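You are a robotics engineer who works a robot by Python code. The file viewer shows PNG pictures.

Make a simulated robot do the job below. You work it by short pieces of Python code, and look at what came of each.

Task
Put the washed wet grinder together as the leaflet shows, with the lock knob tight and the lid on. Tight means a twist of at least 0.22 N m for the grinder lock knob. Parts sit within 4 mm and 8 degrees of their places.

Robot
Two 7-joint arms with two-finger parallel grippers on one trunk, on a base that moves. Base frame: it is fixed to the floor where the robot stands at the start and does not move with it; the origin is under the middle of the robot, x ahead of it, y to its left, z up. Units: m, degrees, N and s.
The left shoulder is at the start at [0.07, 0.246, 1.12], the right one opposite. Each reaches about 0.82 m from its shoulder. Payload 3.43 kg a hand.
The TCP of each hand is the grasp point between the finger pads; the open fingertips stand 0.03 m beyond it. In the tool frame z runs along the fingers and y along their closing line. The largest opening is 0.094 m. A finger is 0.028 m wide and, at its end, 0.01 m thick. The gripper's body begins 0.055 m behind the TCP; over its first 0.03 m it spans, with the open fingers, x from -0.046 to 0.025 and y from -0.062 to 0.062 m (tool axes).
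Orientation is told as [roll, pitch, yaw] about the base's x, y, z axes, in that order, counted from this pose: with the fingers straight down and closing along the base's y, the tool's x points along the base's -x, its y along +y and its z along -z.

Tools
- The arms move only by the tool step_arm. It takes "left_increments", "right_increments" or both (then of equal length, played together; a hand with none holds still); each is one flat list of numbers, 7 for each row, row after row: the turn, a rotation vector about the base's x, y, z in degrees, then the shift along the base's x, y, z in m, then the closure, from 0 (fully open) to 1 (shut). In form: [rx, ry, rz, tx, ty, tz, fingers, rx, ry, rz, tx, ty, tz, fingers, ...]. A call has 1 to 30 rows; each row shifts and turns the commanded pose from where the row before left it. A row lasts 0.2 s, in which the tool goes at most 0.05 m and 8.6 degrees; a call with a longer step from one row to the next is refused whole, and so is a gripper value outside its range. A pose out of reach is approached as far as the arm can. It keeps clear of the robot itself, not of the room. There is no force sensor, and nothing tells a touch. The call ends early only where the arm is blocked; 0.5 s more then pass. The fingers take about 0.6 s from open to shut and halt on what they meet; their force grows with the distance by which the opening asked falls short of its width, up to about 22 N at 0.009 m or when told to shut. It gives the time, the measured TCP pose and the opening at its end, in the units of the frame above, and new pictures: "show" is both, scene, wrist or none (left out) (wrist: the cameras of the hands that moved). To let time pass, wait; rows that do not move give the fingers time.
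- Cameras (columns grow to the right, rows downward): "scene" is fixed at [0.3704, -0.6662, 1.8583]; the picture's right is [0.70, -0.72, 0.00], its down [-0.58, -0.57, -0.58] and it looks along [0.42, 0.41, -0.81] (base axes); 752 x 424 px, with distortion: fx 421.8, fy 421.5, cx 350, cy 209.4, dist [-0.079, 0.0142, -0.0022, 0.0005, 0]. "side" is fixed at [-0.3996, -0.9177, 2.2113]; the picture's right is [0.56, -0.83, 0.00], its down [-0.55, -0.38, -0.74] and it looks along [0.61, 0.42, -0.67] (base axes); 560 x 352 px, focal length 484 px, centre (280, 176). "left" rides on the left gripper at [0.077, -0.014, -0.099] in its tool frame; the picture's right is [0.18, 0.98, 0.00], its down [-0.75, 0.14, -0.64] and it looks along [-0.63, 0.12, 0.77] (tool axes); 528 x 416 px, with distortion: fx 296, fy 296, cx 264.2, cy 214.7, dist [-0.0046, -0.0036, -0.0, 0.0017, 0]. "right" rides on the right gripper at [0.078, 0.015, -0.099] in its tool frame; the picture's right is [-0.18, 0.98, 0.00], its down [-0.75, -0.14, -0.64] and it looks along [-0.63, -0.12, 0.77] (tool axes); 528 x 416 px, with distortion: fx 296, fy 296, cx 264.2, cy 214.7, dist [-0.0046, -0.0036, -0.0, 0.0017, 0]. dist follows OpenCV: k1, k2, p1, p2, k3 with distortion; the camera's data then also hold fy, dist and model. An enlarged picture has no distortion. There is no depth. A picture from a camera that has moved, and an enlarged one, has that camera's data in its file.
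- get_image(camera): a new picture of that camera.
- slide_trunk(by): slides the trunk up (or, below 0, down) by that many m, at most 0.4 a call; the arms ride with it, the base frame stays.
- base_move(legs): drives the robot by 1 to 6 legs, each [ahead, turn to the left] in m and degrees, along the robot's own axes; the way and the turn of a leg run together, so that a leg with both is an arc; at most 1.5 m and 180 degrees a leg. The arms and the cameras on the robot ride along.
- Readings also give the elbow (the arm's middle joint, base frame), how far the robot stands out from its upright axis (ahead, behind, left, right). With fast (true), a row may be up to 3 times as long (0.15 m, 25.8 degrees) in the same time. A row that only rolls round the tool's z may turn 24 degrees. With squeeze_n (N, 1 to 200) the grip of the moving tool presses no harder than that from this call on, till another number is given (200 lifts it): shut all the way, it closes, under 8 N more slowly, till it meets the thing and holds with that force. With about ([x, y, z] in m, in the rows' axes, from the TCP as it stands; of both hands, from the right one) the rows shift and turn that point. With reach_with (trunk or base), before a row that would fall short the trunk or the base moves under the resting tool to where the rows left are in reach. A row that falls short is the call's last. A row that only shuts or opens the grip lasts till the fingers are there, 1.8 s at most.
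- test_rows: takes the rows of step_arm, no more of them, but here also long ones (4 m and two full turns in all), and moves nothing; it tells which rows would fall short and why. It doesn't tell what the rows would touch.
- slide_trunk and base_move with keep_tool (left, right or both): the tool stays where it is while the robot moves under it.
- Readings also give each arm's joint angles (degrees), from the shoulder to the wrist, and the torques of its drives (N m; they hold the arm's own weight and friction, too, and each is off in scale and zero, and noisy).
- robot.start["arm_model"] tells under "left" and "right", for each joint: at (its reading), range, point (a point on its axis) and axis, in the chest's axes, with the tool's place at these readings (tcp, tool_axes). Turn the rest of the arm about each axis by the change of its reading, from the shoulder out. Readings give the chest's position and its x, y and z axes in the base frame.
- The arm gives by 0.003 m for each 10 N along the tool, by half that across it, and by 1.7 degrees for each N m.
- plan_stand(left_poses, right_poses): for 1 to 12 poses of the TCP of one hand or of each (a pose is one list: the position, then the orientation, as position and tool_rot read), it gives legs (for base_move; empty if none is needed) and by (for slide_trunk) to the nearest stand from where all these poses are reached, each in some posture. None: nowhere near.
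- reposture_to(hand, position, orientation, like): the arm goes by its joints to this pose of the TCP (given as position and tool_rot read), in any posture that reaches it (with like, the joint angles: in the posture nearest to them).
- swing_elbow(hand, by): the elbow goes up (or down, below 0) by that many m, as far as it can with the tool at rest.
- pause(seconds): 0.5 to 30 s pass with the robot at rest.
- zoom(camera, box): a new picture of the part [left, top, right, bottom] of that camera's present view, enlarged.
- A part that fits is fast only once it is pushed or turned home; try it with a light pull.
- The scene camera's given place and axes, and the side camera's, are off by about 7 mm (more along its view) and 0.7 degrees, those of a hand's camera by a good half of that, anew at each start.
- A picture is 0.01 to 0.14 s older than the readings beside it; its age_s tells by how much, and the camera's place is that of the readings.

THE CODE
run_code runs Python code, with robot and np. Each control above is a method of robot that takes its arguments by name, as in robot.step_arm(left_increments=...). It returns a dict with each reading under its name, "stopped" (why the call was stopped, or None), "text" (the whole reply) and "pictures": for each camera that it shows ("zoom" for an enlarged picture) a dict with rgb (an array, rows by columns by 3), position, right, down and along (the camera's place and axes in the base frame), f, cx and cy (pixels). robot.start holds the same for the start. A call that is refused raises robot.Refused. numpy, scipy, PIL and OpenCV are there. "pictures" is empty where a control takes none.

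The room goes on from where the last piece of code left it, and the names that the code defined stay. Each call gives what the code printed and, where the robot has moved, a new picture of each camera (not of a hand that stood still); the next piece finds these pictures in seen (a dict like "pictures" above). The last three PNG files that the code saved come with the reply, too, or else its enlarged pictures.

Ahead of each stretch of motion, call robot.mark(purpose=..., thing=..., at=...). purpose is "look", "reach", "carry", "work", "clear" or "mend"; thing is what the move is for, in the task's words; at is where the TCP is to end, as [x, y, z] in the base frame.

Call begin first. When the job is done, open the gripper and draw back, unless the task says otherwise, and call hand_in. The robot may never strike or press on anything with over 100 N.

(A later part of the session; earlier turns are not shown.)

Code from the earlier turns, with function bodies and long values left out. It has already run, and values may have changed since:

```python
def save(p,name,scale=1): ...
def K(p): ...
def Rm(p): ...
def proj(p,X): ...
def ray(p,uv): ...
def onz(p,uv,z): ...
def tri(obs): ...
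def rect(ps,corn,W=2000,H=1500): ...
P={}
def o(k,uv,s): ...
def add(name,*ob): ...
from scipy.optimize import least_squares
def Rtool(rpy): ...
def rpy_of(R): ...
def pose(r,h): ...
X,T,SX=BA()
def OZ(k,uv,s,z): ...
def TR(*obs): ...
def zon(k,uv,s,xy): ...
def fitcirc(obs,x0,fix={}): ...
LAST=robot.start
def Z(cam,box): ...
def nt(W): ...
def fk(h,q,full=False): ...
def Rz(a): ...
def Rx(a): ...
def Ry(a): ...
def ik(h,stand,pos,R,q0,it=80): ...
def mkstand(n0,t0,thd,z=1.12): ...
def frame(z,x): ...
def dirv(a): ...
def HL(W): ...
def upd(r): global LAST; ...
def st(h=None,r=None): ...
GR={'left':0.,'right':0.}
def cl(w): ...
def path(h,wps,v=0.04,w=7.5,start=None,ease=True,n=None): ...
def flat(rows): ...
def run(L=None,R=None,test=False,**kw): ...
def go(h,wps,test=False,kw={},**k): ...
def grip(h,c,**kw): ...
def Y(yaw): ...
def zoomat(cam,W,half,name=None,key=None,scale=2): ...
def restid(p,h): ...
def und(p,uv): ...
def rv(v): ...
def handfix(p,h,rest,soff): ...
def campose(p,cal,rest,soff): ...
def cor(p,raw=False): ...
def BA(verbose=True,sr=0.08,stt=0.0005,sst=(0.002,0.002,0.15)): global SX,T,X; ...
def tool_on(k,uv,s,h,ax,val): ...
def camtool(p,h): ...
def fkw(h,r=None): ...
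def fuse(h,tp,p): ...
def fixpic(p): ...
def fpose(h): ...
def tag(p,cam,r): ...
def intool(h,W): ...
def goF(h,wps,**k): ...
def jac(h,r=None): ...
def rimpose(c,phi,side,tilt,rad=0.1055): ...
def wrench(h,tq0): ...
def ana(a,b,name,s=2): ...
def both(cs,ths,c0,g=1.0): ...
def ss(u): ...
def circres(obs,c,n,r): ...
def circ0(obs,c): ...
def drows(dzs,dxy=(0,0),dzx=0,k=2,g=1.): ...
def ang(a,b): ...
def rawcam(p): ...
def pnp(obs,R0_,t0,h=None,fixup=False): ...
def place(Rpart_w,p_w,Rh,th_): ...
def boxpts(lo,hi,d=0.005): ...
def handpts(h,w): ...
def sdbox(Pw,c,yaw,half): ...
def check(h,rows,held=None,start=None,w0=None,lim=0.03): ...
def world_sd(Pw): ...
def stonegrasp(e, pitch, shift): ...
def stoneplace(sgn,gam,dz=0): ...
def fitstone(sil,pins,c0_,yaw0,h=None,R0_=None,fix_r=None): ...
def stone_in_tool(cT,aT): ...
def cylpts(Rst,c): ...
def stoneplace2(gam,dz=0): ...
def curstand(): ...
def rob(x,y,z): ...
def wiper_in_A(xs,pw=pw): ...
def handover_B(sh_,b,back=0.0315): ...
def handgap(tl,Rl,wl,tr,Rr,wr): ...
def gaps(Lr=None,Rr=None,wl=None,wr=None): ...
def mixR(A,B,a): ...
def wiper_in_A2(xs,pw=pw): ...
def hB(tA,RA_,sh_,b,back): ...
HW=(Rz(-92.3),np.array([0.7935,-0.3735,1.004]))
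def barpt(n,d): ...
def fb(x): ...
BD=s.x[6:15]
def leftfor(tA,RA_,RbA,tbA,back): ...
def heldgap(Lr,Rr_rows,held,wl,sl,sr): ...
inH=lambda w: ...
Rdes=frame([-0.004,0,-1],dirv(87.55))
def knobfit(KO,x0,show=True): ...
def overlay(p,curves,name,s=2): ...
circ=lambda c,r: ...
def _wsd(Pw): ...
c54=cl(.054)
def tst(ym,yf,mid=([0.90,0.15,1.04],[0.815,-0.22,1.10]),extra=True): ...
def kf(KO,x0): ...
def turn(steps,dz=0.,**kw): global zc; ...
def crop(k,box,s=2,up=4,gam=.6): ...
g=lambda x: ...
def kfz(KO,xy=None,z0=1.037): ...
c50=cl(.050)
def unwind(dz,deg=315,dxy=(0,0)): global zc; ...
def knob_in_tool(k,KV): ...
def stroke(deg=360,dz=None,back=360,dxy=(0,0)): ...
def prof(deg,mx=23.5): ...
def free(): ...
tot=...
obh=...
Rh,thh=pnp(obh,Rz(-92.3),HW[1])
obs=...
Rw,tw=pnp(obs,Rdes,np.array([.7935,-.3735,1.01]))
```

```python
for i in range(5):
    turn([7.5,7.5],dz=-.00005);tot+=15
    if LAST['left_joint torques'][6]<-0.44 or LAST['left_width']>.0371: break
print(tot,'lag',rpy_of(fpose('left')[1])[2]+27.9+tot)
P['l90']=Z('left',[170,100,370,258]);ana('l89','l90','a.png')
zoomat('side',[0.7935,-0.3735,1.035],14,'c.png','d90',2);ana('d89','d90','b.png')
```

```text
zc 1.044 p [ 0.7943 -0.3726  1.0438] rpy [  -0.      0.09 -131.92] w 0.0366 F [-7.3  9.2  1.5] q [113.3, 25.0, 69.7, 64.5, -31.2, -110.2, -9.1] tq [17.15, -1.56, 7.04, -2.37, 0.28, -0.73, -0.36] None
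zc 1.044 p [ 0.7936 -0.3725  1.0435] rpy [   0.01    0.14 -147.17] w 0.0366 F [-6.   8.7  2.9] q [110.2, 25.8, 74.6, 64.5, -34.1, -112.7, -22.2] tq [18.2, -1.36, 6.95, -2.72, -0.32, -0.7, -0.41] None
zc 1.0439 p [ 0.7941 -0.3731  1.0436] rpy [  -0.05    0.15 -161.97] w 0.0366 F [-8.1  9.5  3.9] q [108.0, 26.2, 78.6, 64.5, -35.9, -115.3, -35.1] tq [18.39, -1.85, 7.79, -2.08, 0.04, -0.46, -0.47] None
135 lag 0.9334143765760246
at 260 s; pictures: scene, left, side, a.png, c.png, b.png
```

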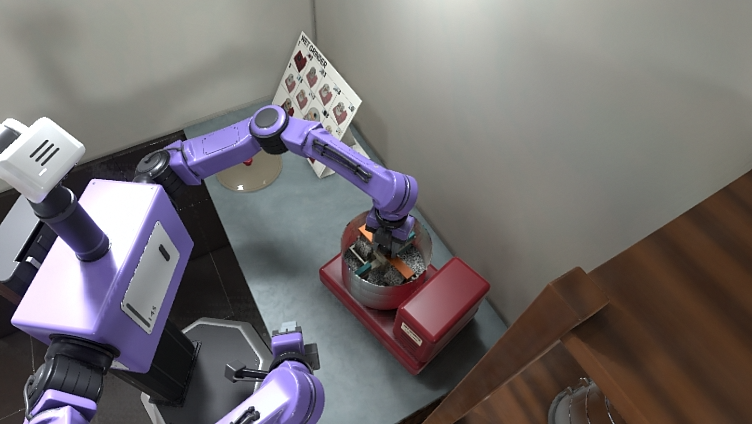

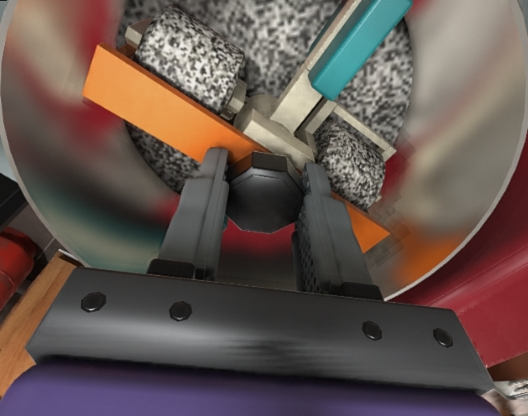

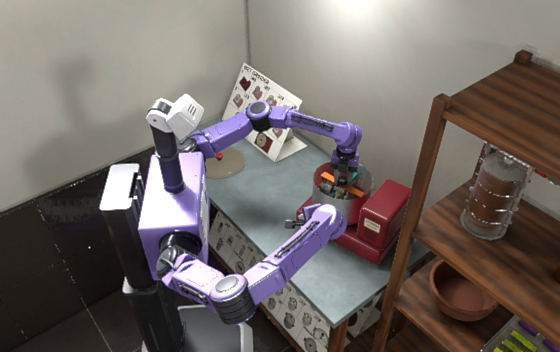

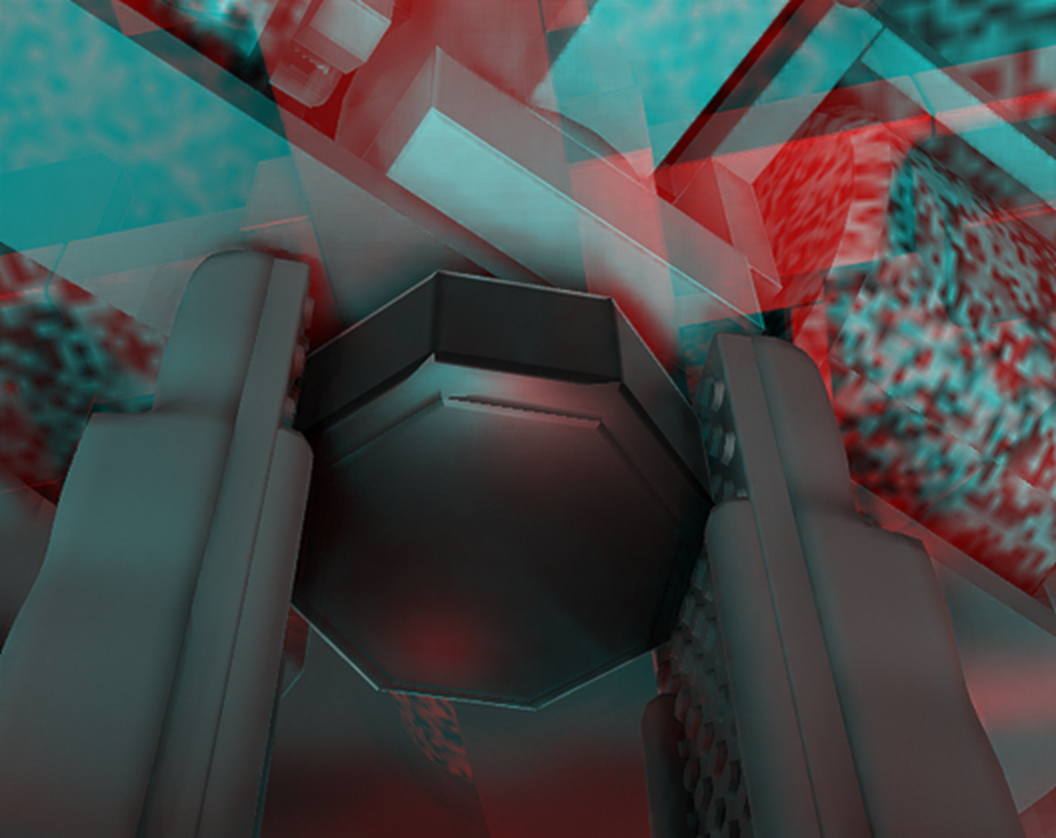

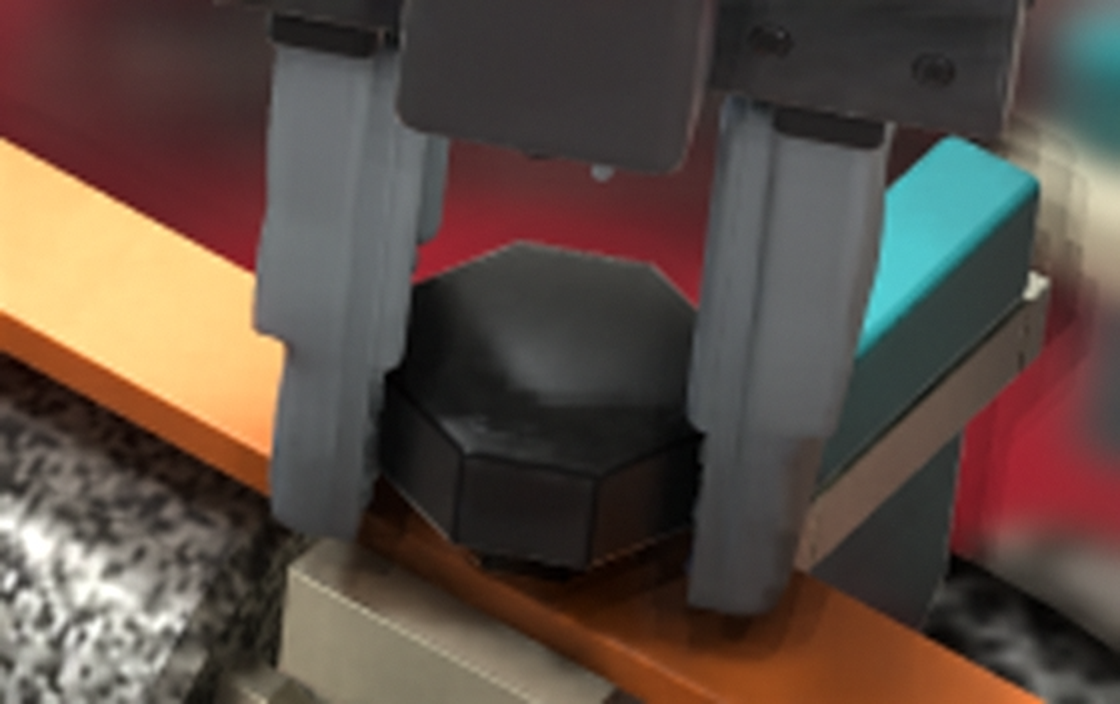

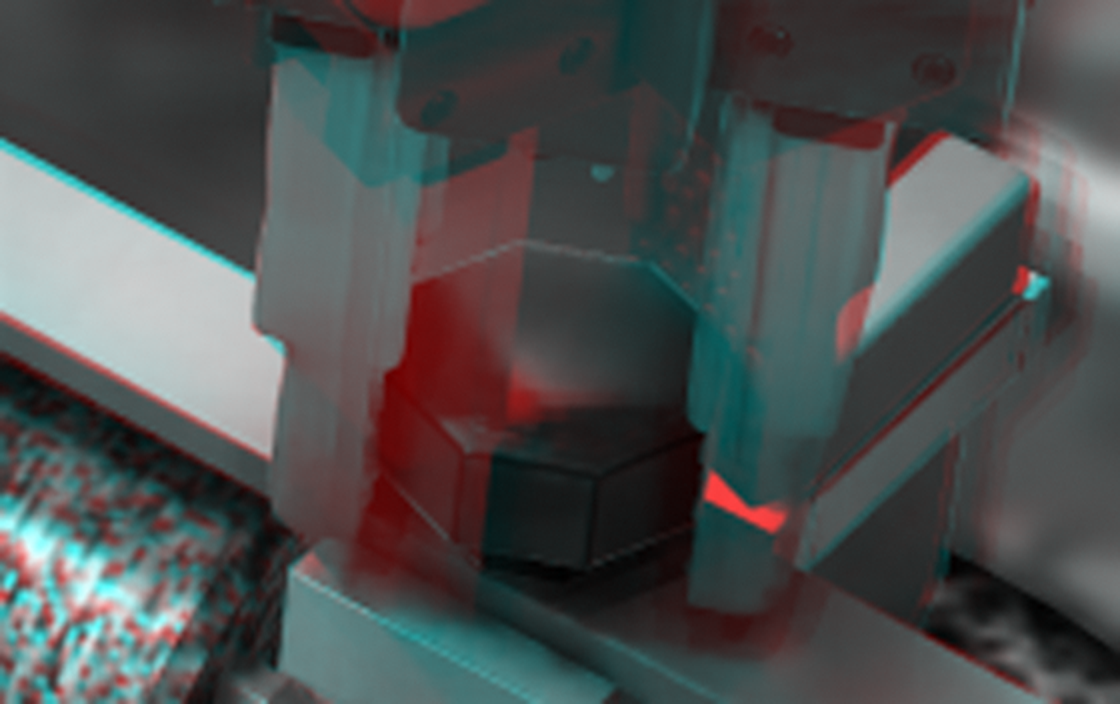

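```python
tl,Rl=fpose('left')
t1=tl+[0,0.004,.05]
rows=[[0,0,0,0,0,0,c50]];GR['left']=c50
rows+=path('left',[(t1,None,None)],v=0.025,start=(tl,Rl));GR['left']=1.0
run(L=rows,test=True)
robot.mark(purpose='clear',thing='lock knob',at=[float(x) for x in t1])
r=run(L=rows);st('left');print(r['stopped'])
P['l91']=Z('left',[30,0,480,355]);save(P['l91'],'a.png',2)
zoomat('scene',[0.7935,-0.3735,1.0],55,'b.png','s91',2)
zoomat('scene',[0.806,0.231,0.84],45,'c.png','s91l',2)
print([k for k in P if 'lid' in k or k.endswith('l')],[k for k in X if 'lid' in k.lower()])
```

```text
5 rows: every row is in reach
left [ 0.7943 -0.3706  1.0937] [0.1, 0.1, -163.0] w 0.0505 q [113.3, 24.5, 77.6, 60.8, -28.7, -121.6, -34.6] tq [18.92, -2.28, 6.8, -2.62, 0.23, -0.1, 0.13] el [0.7472, -0.0422, 1.2248]
None
['s_lid', 'l_lid', 'l1_lid', 's91l'] ['lidk']
at 262 s; pictures: scene, left, side, a.png, b.png, c.png
```

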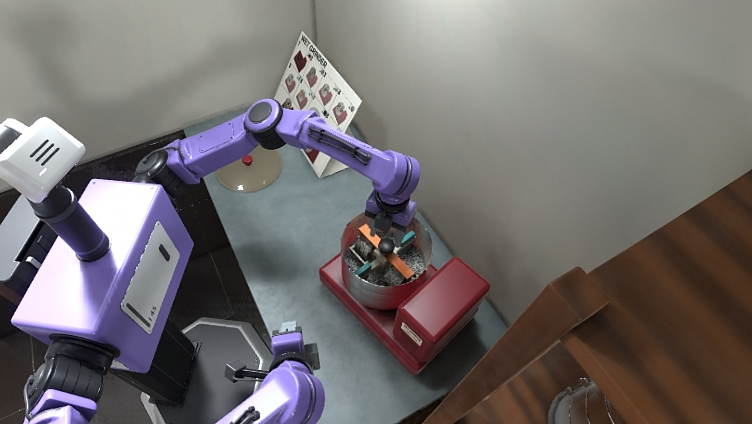

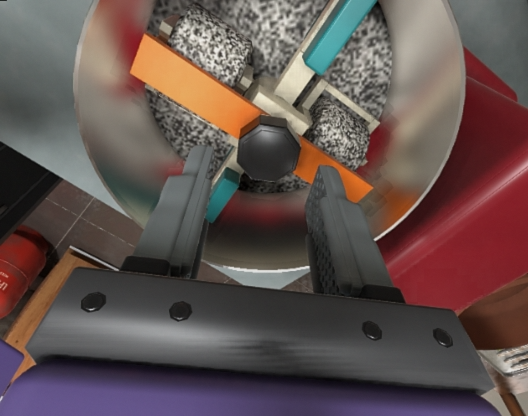

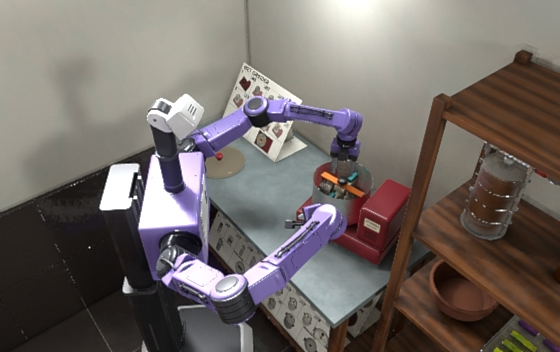

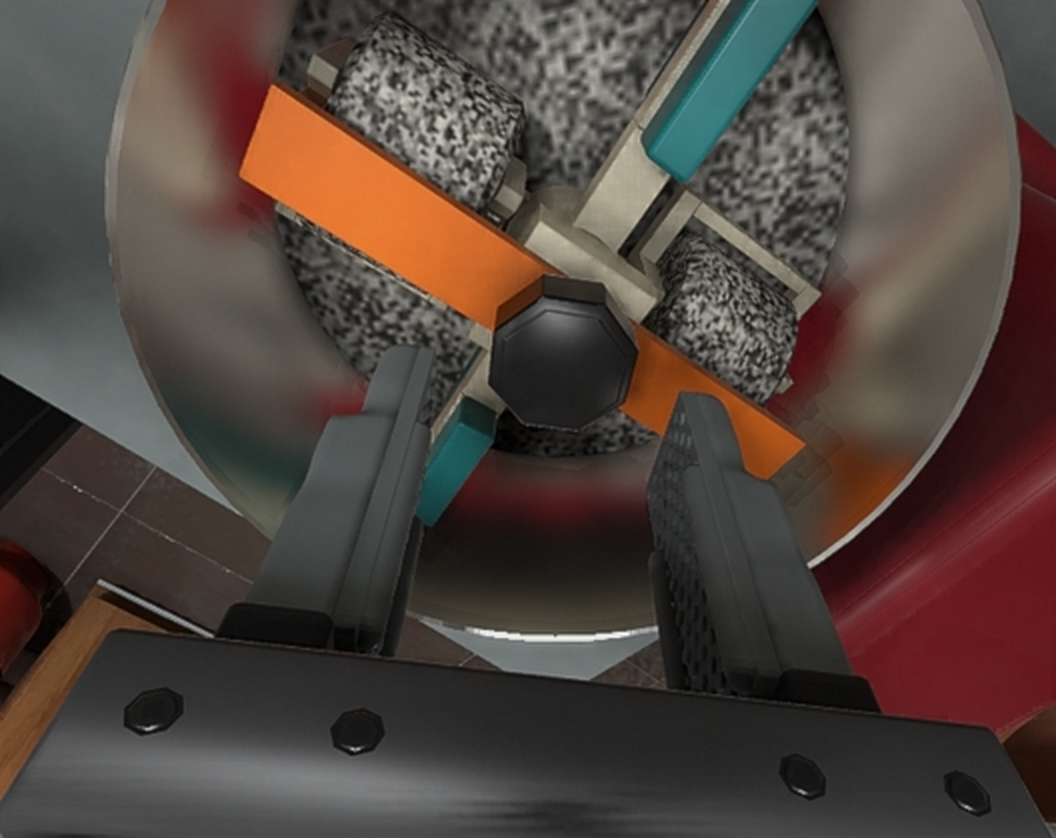

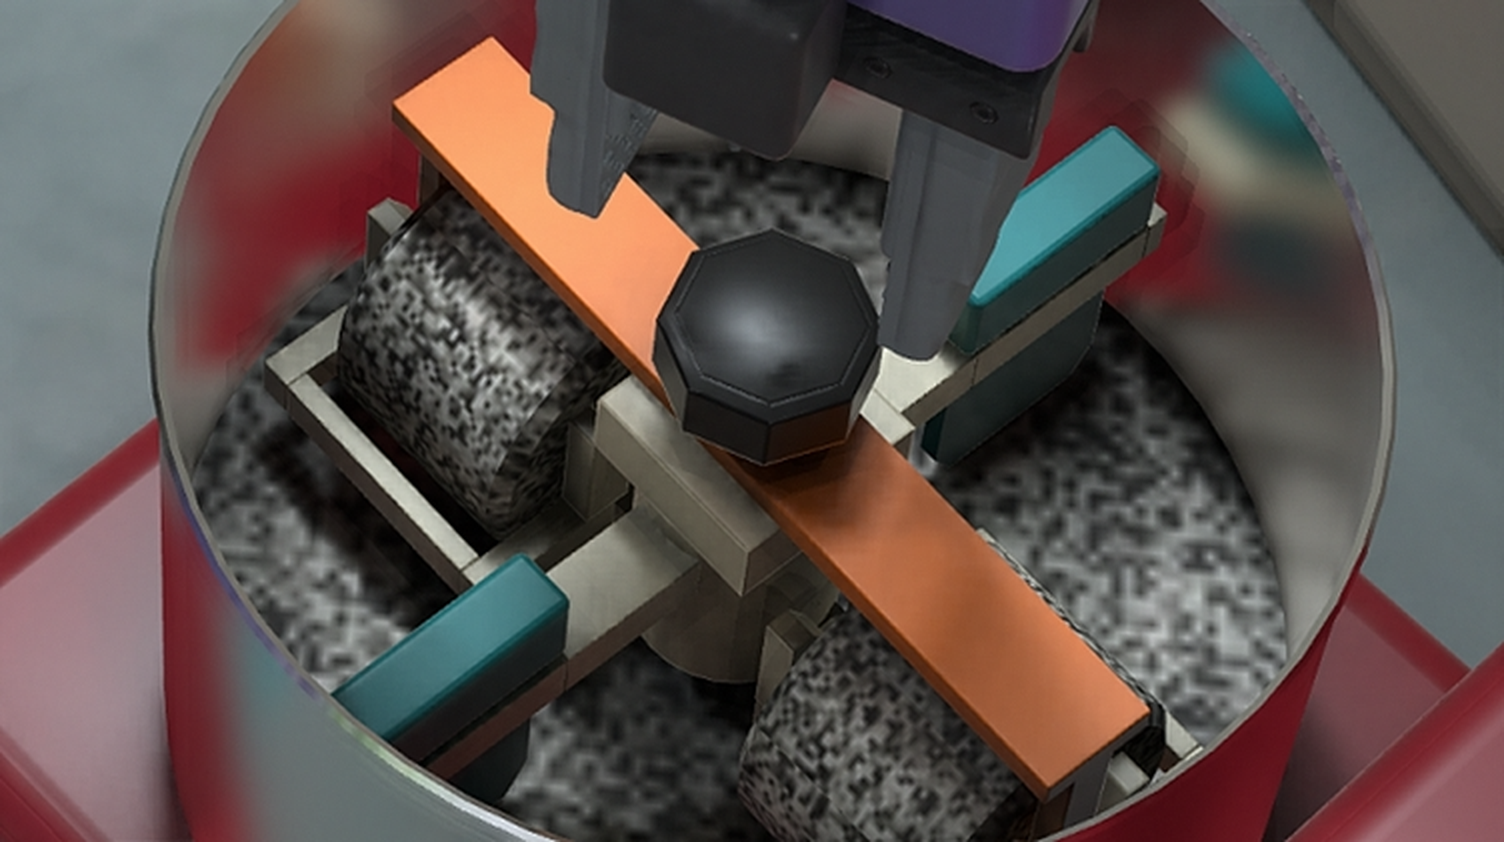

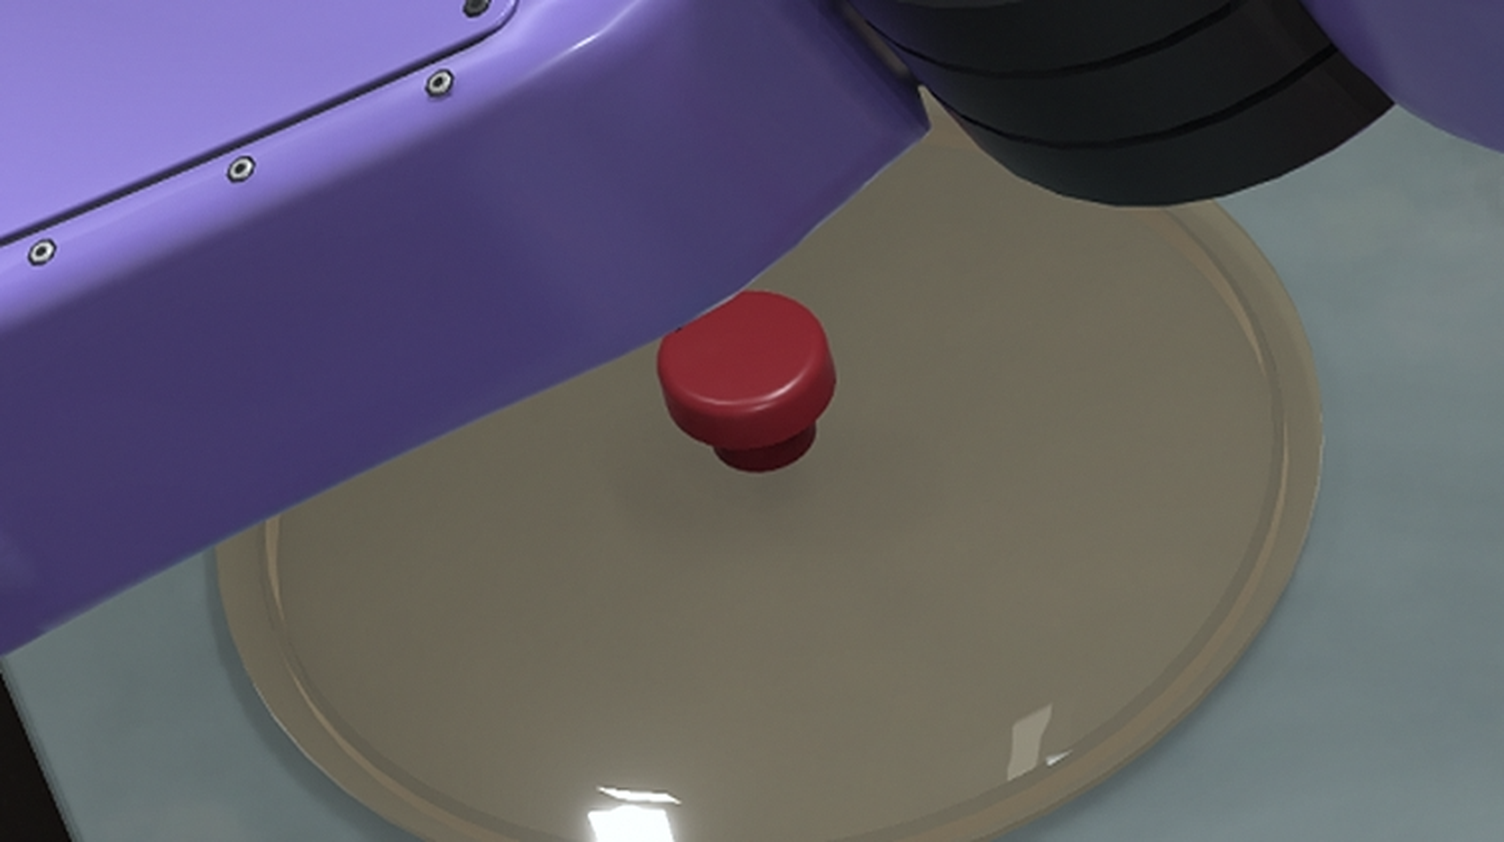

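```python
save(P['s_lid'],'a.png',2);save(P['l_lid'],'b.png',2);save(P['l1_lid'],'c.png',2);print(X['lidk'])
for k in('l_lid','l1_lid'): print(k,P[k]['stand'],cor(P[k])['position'])
```

```text
[0.8063 0.2316 0.8619]
l_lid 0 [0.4656 0.2262 1.3319]
l1_lid 1 [0.7415 0.2261 1.3334]
at 262 s; pictures: a.png, b.png, c.png
```

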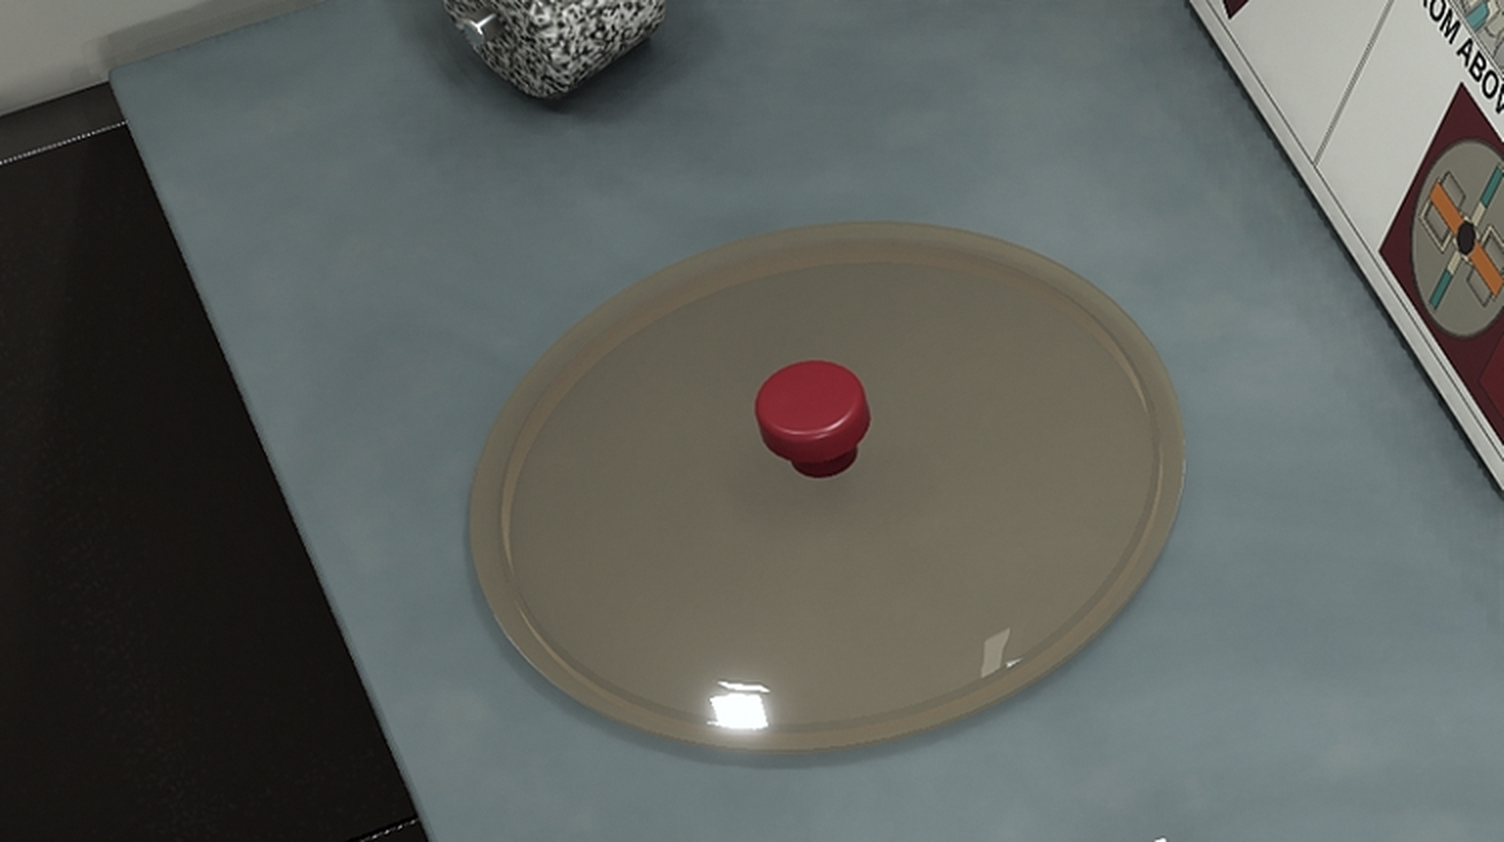

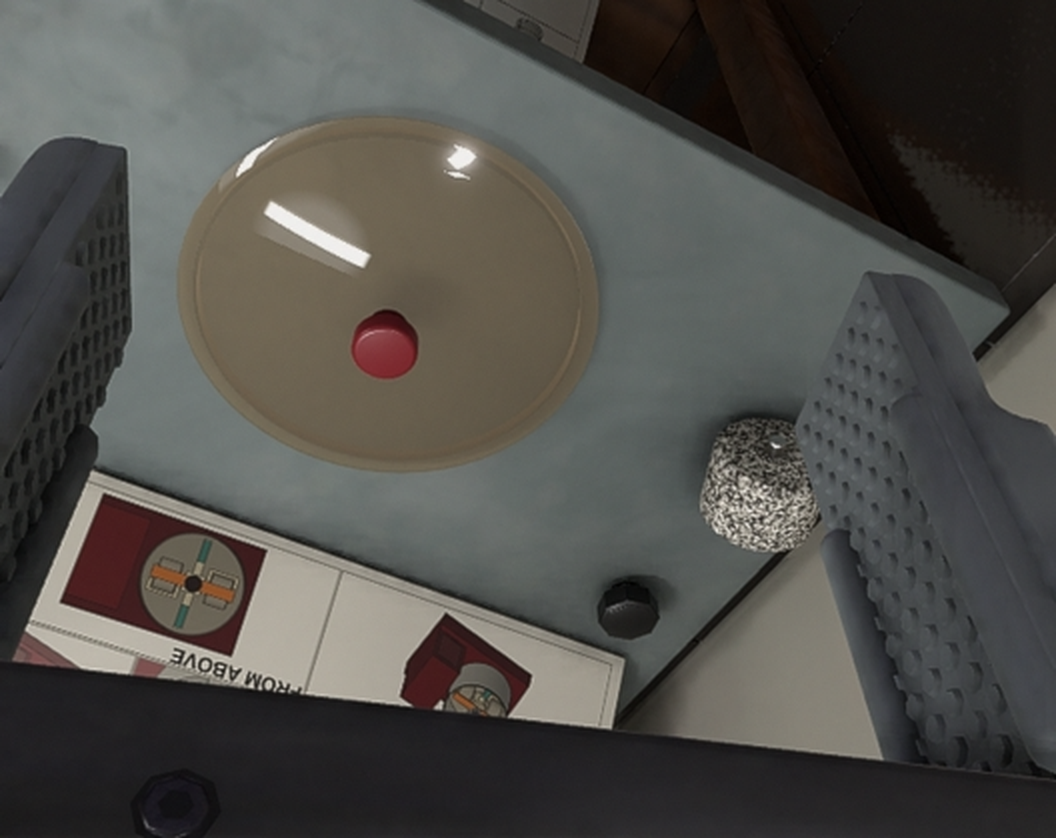

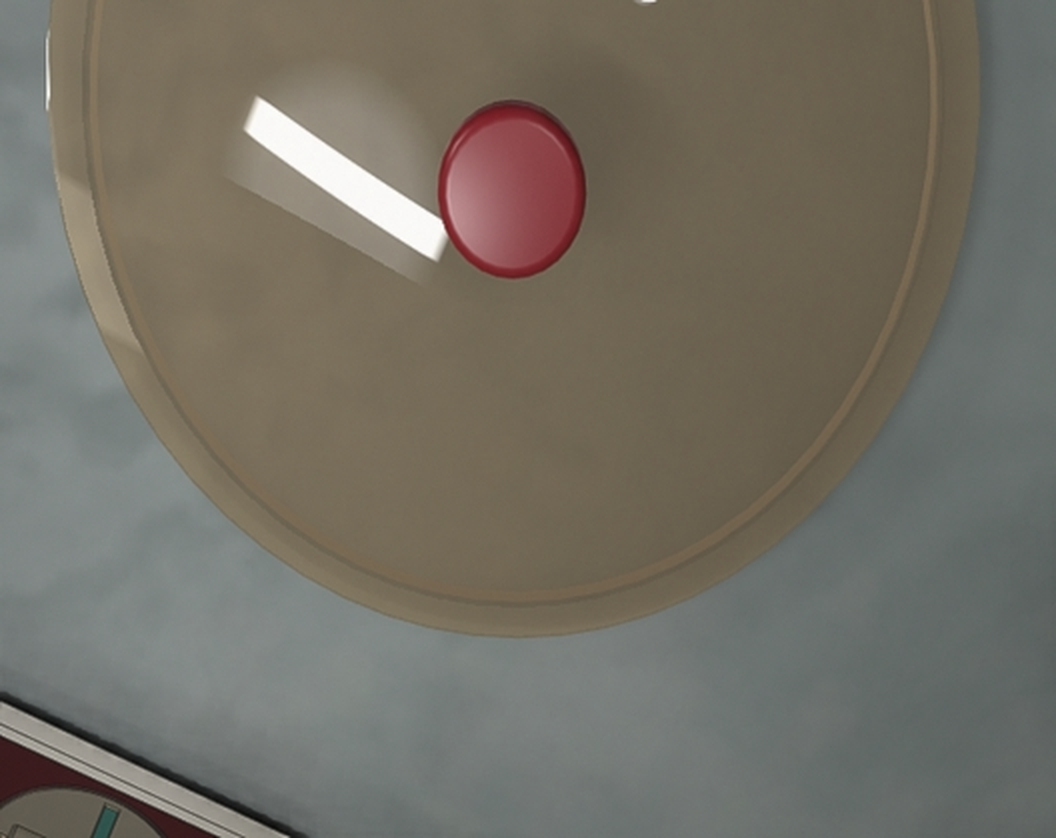

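```python
def circfit(obs,x0,fix={}):
    idx=[i for i in range(4) if i not in fix]
    def full(y):
        x=np.array(x0,float);x[idx]=y
        for i,v in fix.items(): x[i]=v
        return x
    def f(y):
        x=full(y);return np.array([(np.linalg.norm(OZ(k,uv,2,x[2])[:2]-x[:2])-x[3])*1000 for k,L in obs.items() for uv in L])
    s=least_squares(f,np.array(x0)[idx],x_scale=.001,loss='soft_l1',f_scale=.4);x=full(s.x);print(x.round(4),np.abs(s.fun).max().round(2),np.sqrt((s.fun**2).mean()).round(2));return x
le=circfit({'s_lid':[(470,520),(1185,460),(880,221),(780,752)],'s91l':[(1323,430),(216,555),(1250,633),(300,758)],'l1_lid':[(47,60),(980,80),(520,637)],'l_lid':[(178,285),(598,300),(385,115),(405,471)]},[.806,.231,.828,.111])
lk=circfit({'s_lid':[(755,408),(867,398),(813,360)],'l1_lid':[(439,195),(586,192),(513,279)],'l_lid':[(351,348),(418,345),(387,379)]},[.806,.231,.86,.017])
lb=circfit({'s_lid':[(820,461),(870,420),(762,437)],'s91l':[(750,447),(836,380),(668,412)]},[.806,.231,.85,.017],{0:lk[0],1:lk[1],3:lk[3]})
ln=circfit({'s_lid':[(822,477),(857,453),(792,462)],'s91l':[(760,471),(816,433),(714,449)]},[.806,.231,.84,.010],{0:lk[0],1:lk[1]})
rim=circfit({'l91':[(105,215),(1023,200),(555,642),(150,20),(985,30),(815,565),(180,442)],'s91':[(149,320),(1397,385),(290,3),(1230,2)],'d72':[(115,230),(1037,285)]},[.7935,-.3735,1.034,.108])
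tl,Rl=fpose('left');Rk=Y(-163);pk=np.array([lk[0],lk[1],.873])
rows=path('left',[([0.80,-0.24,1.09],None,c54),([0.81,0.15,0.98],Rk,c54),(pk+[0,0,.075],Rk,c54),(pk+[0,0,.045],Rk,c54)],v=0.045,start=(tl,Rl))
check('left',rows,start=(tl,Rl));run(L=rows+drows([-.045],g=c54),test=True)
```

```text
[0.8052 0.2315 0.8272 0.111 ] 1.06 0.52
[0.8057 0.2314 0.8608 0.017 ] 0.41 0.27
[0.8057 0.2314 0.8518 0.017 ] 0.45 0.23
[0.8057 0.2314 0.8375 0.0104] 0.36 0.17
[ 0.7936 -0.3734  1.0351  0.1077] 1.69 0.63
left clearance mm: {'drum': (21.3, 3), 'lidknob': (25.9, 16)}
18 rows: left hand would fall short: row 16 (row 16: joint 2 at its end (1 is at the shoulder); short by 0.017 m and 0.0 degrees; another posture of the arm reaches the last pose; with reach_with the robot looks for a place from which the rows are in reach)
at 262 s; pictures: scene, side
```

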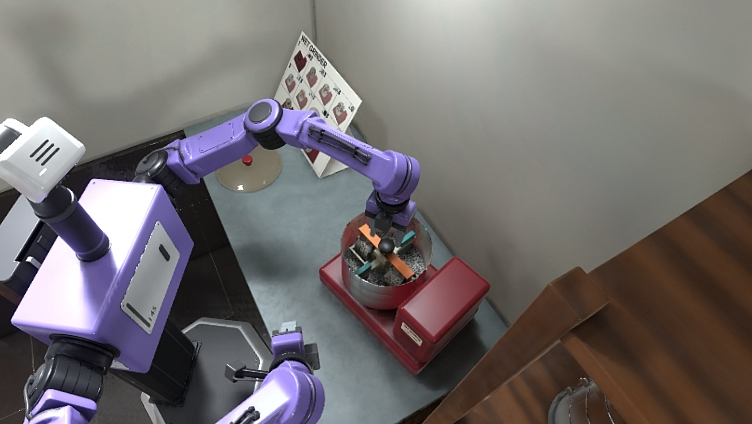

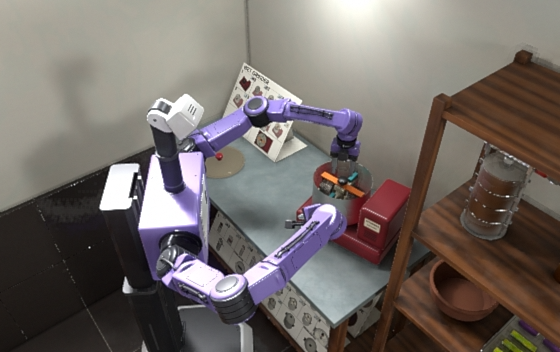

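```python
def tl_(yaw,mid,back=True,quiet=False):
    Rk=Y(yaw)
    rows=path('left',[([0.80,-0.24,1.09],mixR(Rl,Rk,.2),c54),(mid,mixR(Rl,Rk,.85),c54),(pk+[0,0,.075],Rk,c54),(pk+[0,0,.045],Rk,c54)],v=0.045,start=(tl,Rl))
    ex=drows([-.045],g=c54)
    if back: ex+=[[0,0,0,0,-.02,.08,1],[0,0,0,.02,-.15,.1,1],[0,0,0,-.01,-.2,.06,1],[0,0,0,-.02,-.23,0,1],[0,0,0,0,0,-.03,1]]
    print(yaw,mid,end=' ');run(L=rows+ex,test=True);return rows
for yaw in(-163,-120,-80,-40,0):
    tl_(yaw,[0.81,0.15,0.98])
for yaw in(-163,-100): tl_(yaw,[0.86,0.12,0.95])
for q0 in([120,100,60,110,-40,-90,-60],[60,100,60,110,-40,-90,-60],[160,100,30,110,-40,-90,-60]):
    print(ik('left',curstand(),pk,Y(-120),np.array(q0,float)))
```

```text
-163 [0.81, 0.15, 0.98] 23 rows: left hand would fall short: row 16, 17, 18 (row 16: joint 2 at its end (1 is at the shoulder); short by 0.016 m and 0.0 degrees; another posture of the arm reaches the last pose; with reach_with the robot looks for a place from which the rows are in reach)
-120 [0.81, 0.15, 0.98] 23 rows: left hand would fall short: row 16, 17, 18 (row 16: joint 2 at its end (1 is at the shoulder); short by 0.016 m and 1.0 degrees; another posture of the arm reaches the last pose; with reach_with the robot looks for a place from which the rows are in reach)
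-80 [0.81, 0.15, 0.98] 23 rows: left hand would fall short: row 16, 17, 18 (row 16: joint 2 at its end (1 is at the shoulder); short by 0.015 m and 1.0 degrees; another posture of the arm reaches the last pose; with reach_with the robot looks for a place from which the rows are in reach)
-40 [0.81, 0.15, 0.98] 25 rows: left hand would fall short: row 18, 19, 20, 21 (row 18: joint 2 at its end (1 is at the shoulder); short by 0.016 m and 2.0 degrees; another posture of the arm reaches the last pose; with reach_with the robot looks for a place from which the rows are in reach)
0 [0.81, 0.15, 0.98] 30 rows: left hand would fall short: row 23, 24, 25 (row 23: joint 2 at its end (1 is at the shoulder); short by 0.018 m and 3.0 degrees; another posture of the arm reaches the last pose; with reach_with the robot looks for a place from which the rows are in reach)
-163 [0.86, 0.12, 0.95] 23 rows: left hand would fall short: row 16, 17 (row 16: joint 2 at its end (1 is at the shoulder); short by 0.01 m and 0.0 degrees; another posture of the arm reaches the last pose; with reach_with the robot looks for a place from which the rows are in reach)
-100 [0.86, 0.12, 0.95] 23 rows: left hand would fall short: row 16, 17 (row 16: joint 2 at its end (1 is at the shoulder); short by 0.01 m and 1.0 degrees; another posture of the arm reaches the last pose; with reach_with the robot looks for a place from which the rows are in reach)
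(array([ 66.7198, 144.5798,  85.3945, 128.9893, -64.9699, -75.5449,
       -64.678 ]), np.float64(3.3665362045502197e-16), array([0.5393, 0.3762, 1.2074]))
(array([ 61.0618, 144.2823,  87.1583, 128.9894, -63.8529, -70.5306,
       -66.8124]), np.float64(4.467716594111528e-16), array([0.5469, 0.3686, 1.2272]))
(array([ 68.598 , 144.7102,  84.8171, 128.9893, -65.2907, -77.2337,
       -63.9959]), np.float64(2.1325302223549014e-16), array([0.5369, 0.3783, 1.2007]))
at 262 s; pictures: scene, side
```

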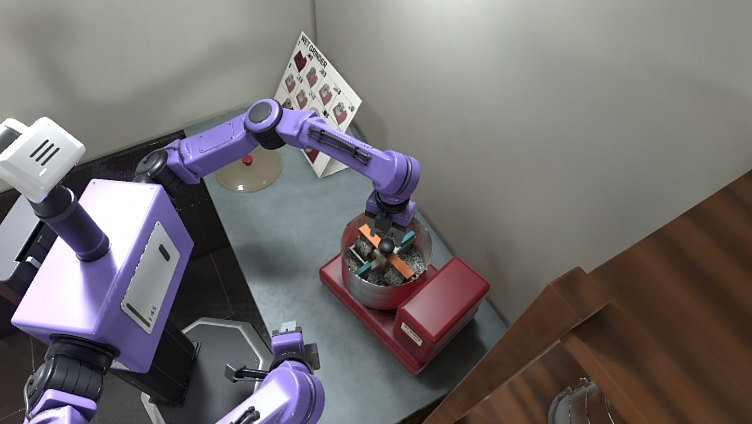

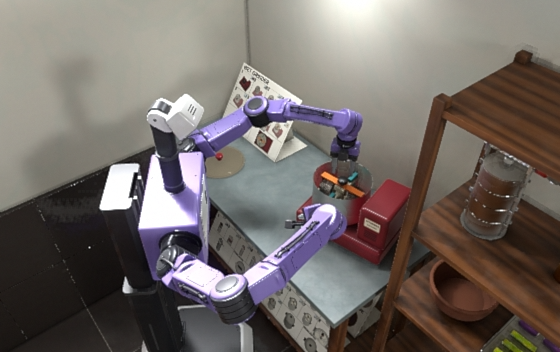

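```python
c0,hd=curstand()
for dz,dh in[(0,0),(.06,0),(.12,0),(0,8),(0,14),(.06,8)]:
    s_=(c0+[0,0,dz],hd+dh);out=[]
    for p_,q0 in((pk,[110,110,75,110,-60,-100,-60]),(pk+[0,0,.05],[110,110,75,110,-60,-100,-60]),(np.array([.7936,-.3734,1.11]),[115,20,65,55,-25,-115,-35])):
        q,e,el=ik('left',s_,p_,Y(-163),np.array(q0,float));out.append((q.round(0).tolist(),round(float(e),4)))
    print(dz,dh,out)
print(robot.plan_stand(left_poses=[[*map(float,pk),0,0,-163],[.7936,-.3734,1.11,0,0,-163]])['text'])
```

```text
0 0 [([70.0, 145.0, 85.0, 129.0, -65.0, -78.0, -107.0], 0.0), ([82.0, 145.0, 90.0, 130.0, -57.0, -99.0, -99.0], 0.0224), ([125.0, 18.0, 55.0, 58.0, -14.0, -111.0, -46.0], 0.0)]
0.06 0 [([61.0, 137.0, 78.0, 125.0, -74.0, -60.0, -109.0], 0.0), ([67.0, 144.0, 83.0, 129.0, -67.0, -74.0, -107.0], 0.0), ([120.0, 22.0, 57.0, 64.0, -24.0, -103.0, -46.0], 0.0)]
0.12 0 [([62.0, 128.0, 69.0, 120.0, -83.0, -51.0, -107.0], 0.0), ([60.0, 135.0, 76.0, 125.0, -76.0, -58.0, -109.0], 0.0), ([115.0, 24.0, 58.0, 68.0, -32.0, -96.0, -47.0], 0.0)]
0 8 [([82.0, 132.0, 83.0, 128.0, -67.0, -91.0, -96.0], 0.0), ([85.0, 134.0, 91.0, 129.0, -57.0, -103.0, -91.0], 0.0), ([119.0, 1.0, 58.0, 38.0, -9.0, -118.0, -50.0], 0.0)]
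0 14 [([89.0, 121.0, 79.0, 127.0, -67.0, -97.0, -90.0], 0.0), ([89.0, 122.0, 89.0, 128.0, -57.0, -107.0, -86.0], 0.0), ([109.0, -20.0, 48.0, 4.0, 7.0, -131.0, -54.0], 0.009)]
0.06 8 [([79.0, 127.0, 74.0, 125.0, -77.0, -78.0, -99.0], 0.0), ([81.0, 131.0, 81.0, 128.0, -69.0, -89.0, -96.0], 0.0), ([115.0, 6.0, 60.0, 48.0, -20.0, -107.0, -51.0], 0.0)]
legs: [[0.0, -45.0], [0.1061, 0.0], [0.0, 45.0]]
by: 0.0
at 262 s; pictures: scene, side
```

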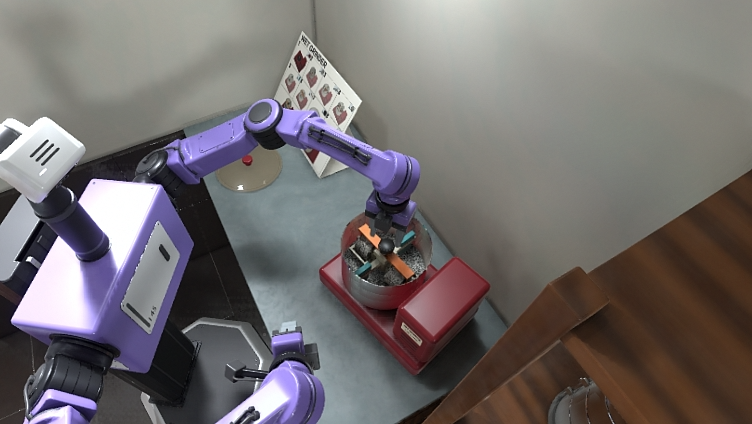

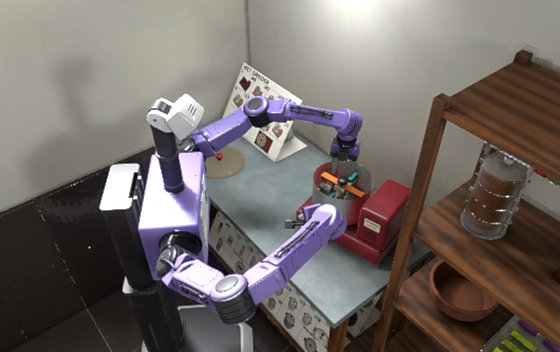

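```python
robot.mark(purpose='reach',thing='lid',at=[float(x) for x in pk])
r=upd(robot.slide_trunk(by=0.12));st();print(r['stopped'],r['chest position'])
tl,Rl=fpose('left');Rk=Y(-163)
rows=path('left',[([0.825,0.12,0.985],Rk,c54),(pk+[.002,-.01,.072],Rk,c54),(pk+[0,0,.045],Rk,c54)],v=0.045,start=(tl,Rl))
best=check('left',rows,start=(tl,Rl));rt=run(L=rows+drows([-.045],g=c54)+[[0,0,0,0,-.01,.06,1],[0,0,0,.02,-.15,.1,1],[0,0,0,-.01,-.2,.08,1],[0,0,0,-.02,-.245,0,1],[0,0,0,0,0,-.03,1]],test=True)
if 'every row' in rt['text'] and min([v[0] for v in best.values()]+[1])>0.01:
    r=run(L=rows);st('left');print(r['stopped'])
    P['l92']=Z('left',[170,60,370,218]);save(P['l92'],'a.png',2)
    P['l92w']=tag(robot.get_image(camera='left')['pictures']['left'],'left',LAST);save(P['l92w'],'b.png',2)
    zoomat('scene',[0.7935,-0.3735,1.02],62,'c.png','s92',2)
```

```text
left [ 0.7942 -0.3701  1.2135] [0.0, 0.1, -163.0] w 0.0505 q [112.7, 24.6, 78.7, 60.8, -29.1, -122.3, -33.9] tq [17.9, -1.45, 7.44, -2.08, 0.06, 0.02, 0.09] el [0.7473, -0.0404, 1.3415]
right [ 0.4754 -0.4153  1.2419] [44.9, 0.4, -35.0] w 0.0241 q [133.4, 50.1, 58.8, 103.0, 1.6, -82.0, 43.9] tq [12.42, -2.09, 7.81, -3.45, 0.73, 0.46, -0.02] el [0.0676, -0.4633, 1.3699]
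None [0.2794, 0.0006, 1.2433]
left clearance mm: {'lidknob': (25.9, 16)}
23 rows: every row is in reach
left [0.8041 0.2325 0.9177] [0.1, 0.0, -162.9] w 0.0536 q [94.1, 144.3, 64.4, 124.1, -81.0, -86.6, -103.3] tq [-3.62, -2.72, 7.05, 1.37, 0.04, 0.09, 0.09] el [0.5256, 0.3905, 1.213]
None
at 268 s; pictures: scene, right, left, side, a.png, b.png, c.png
```

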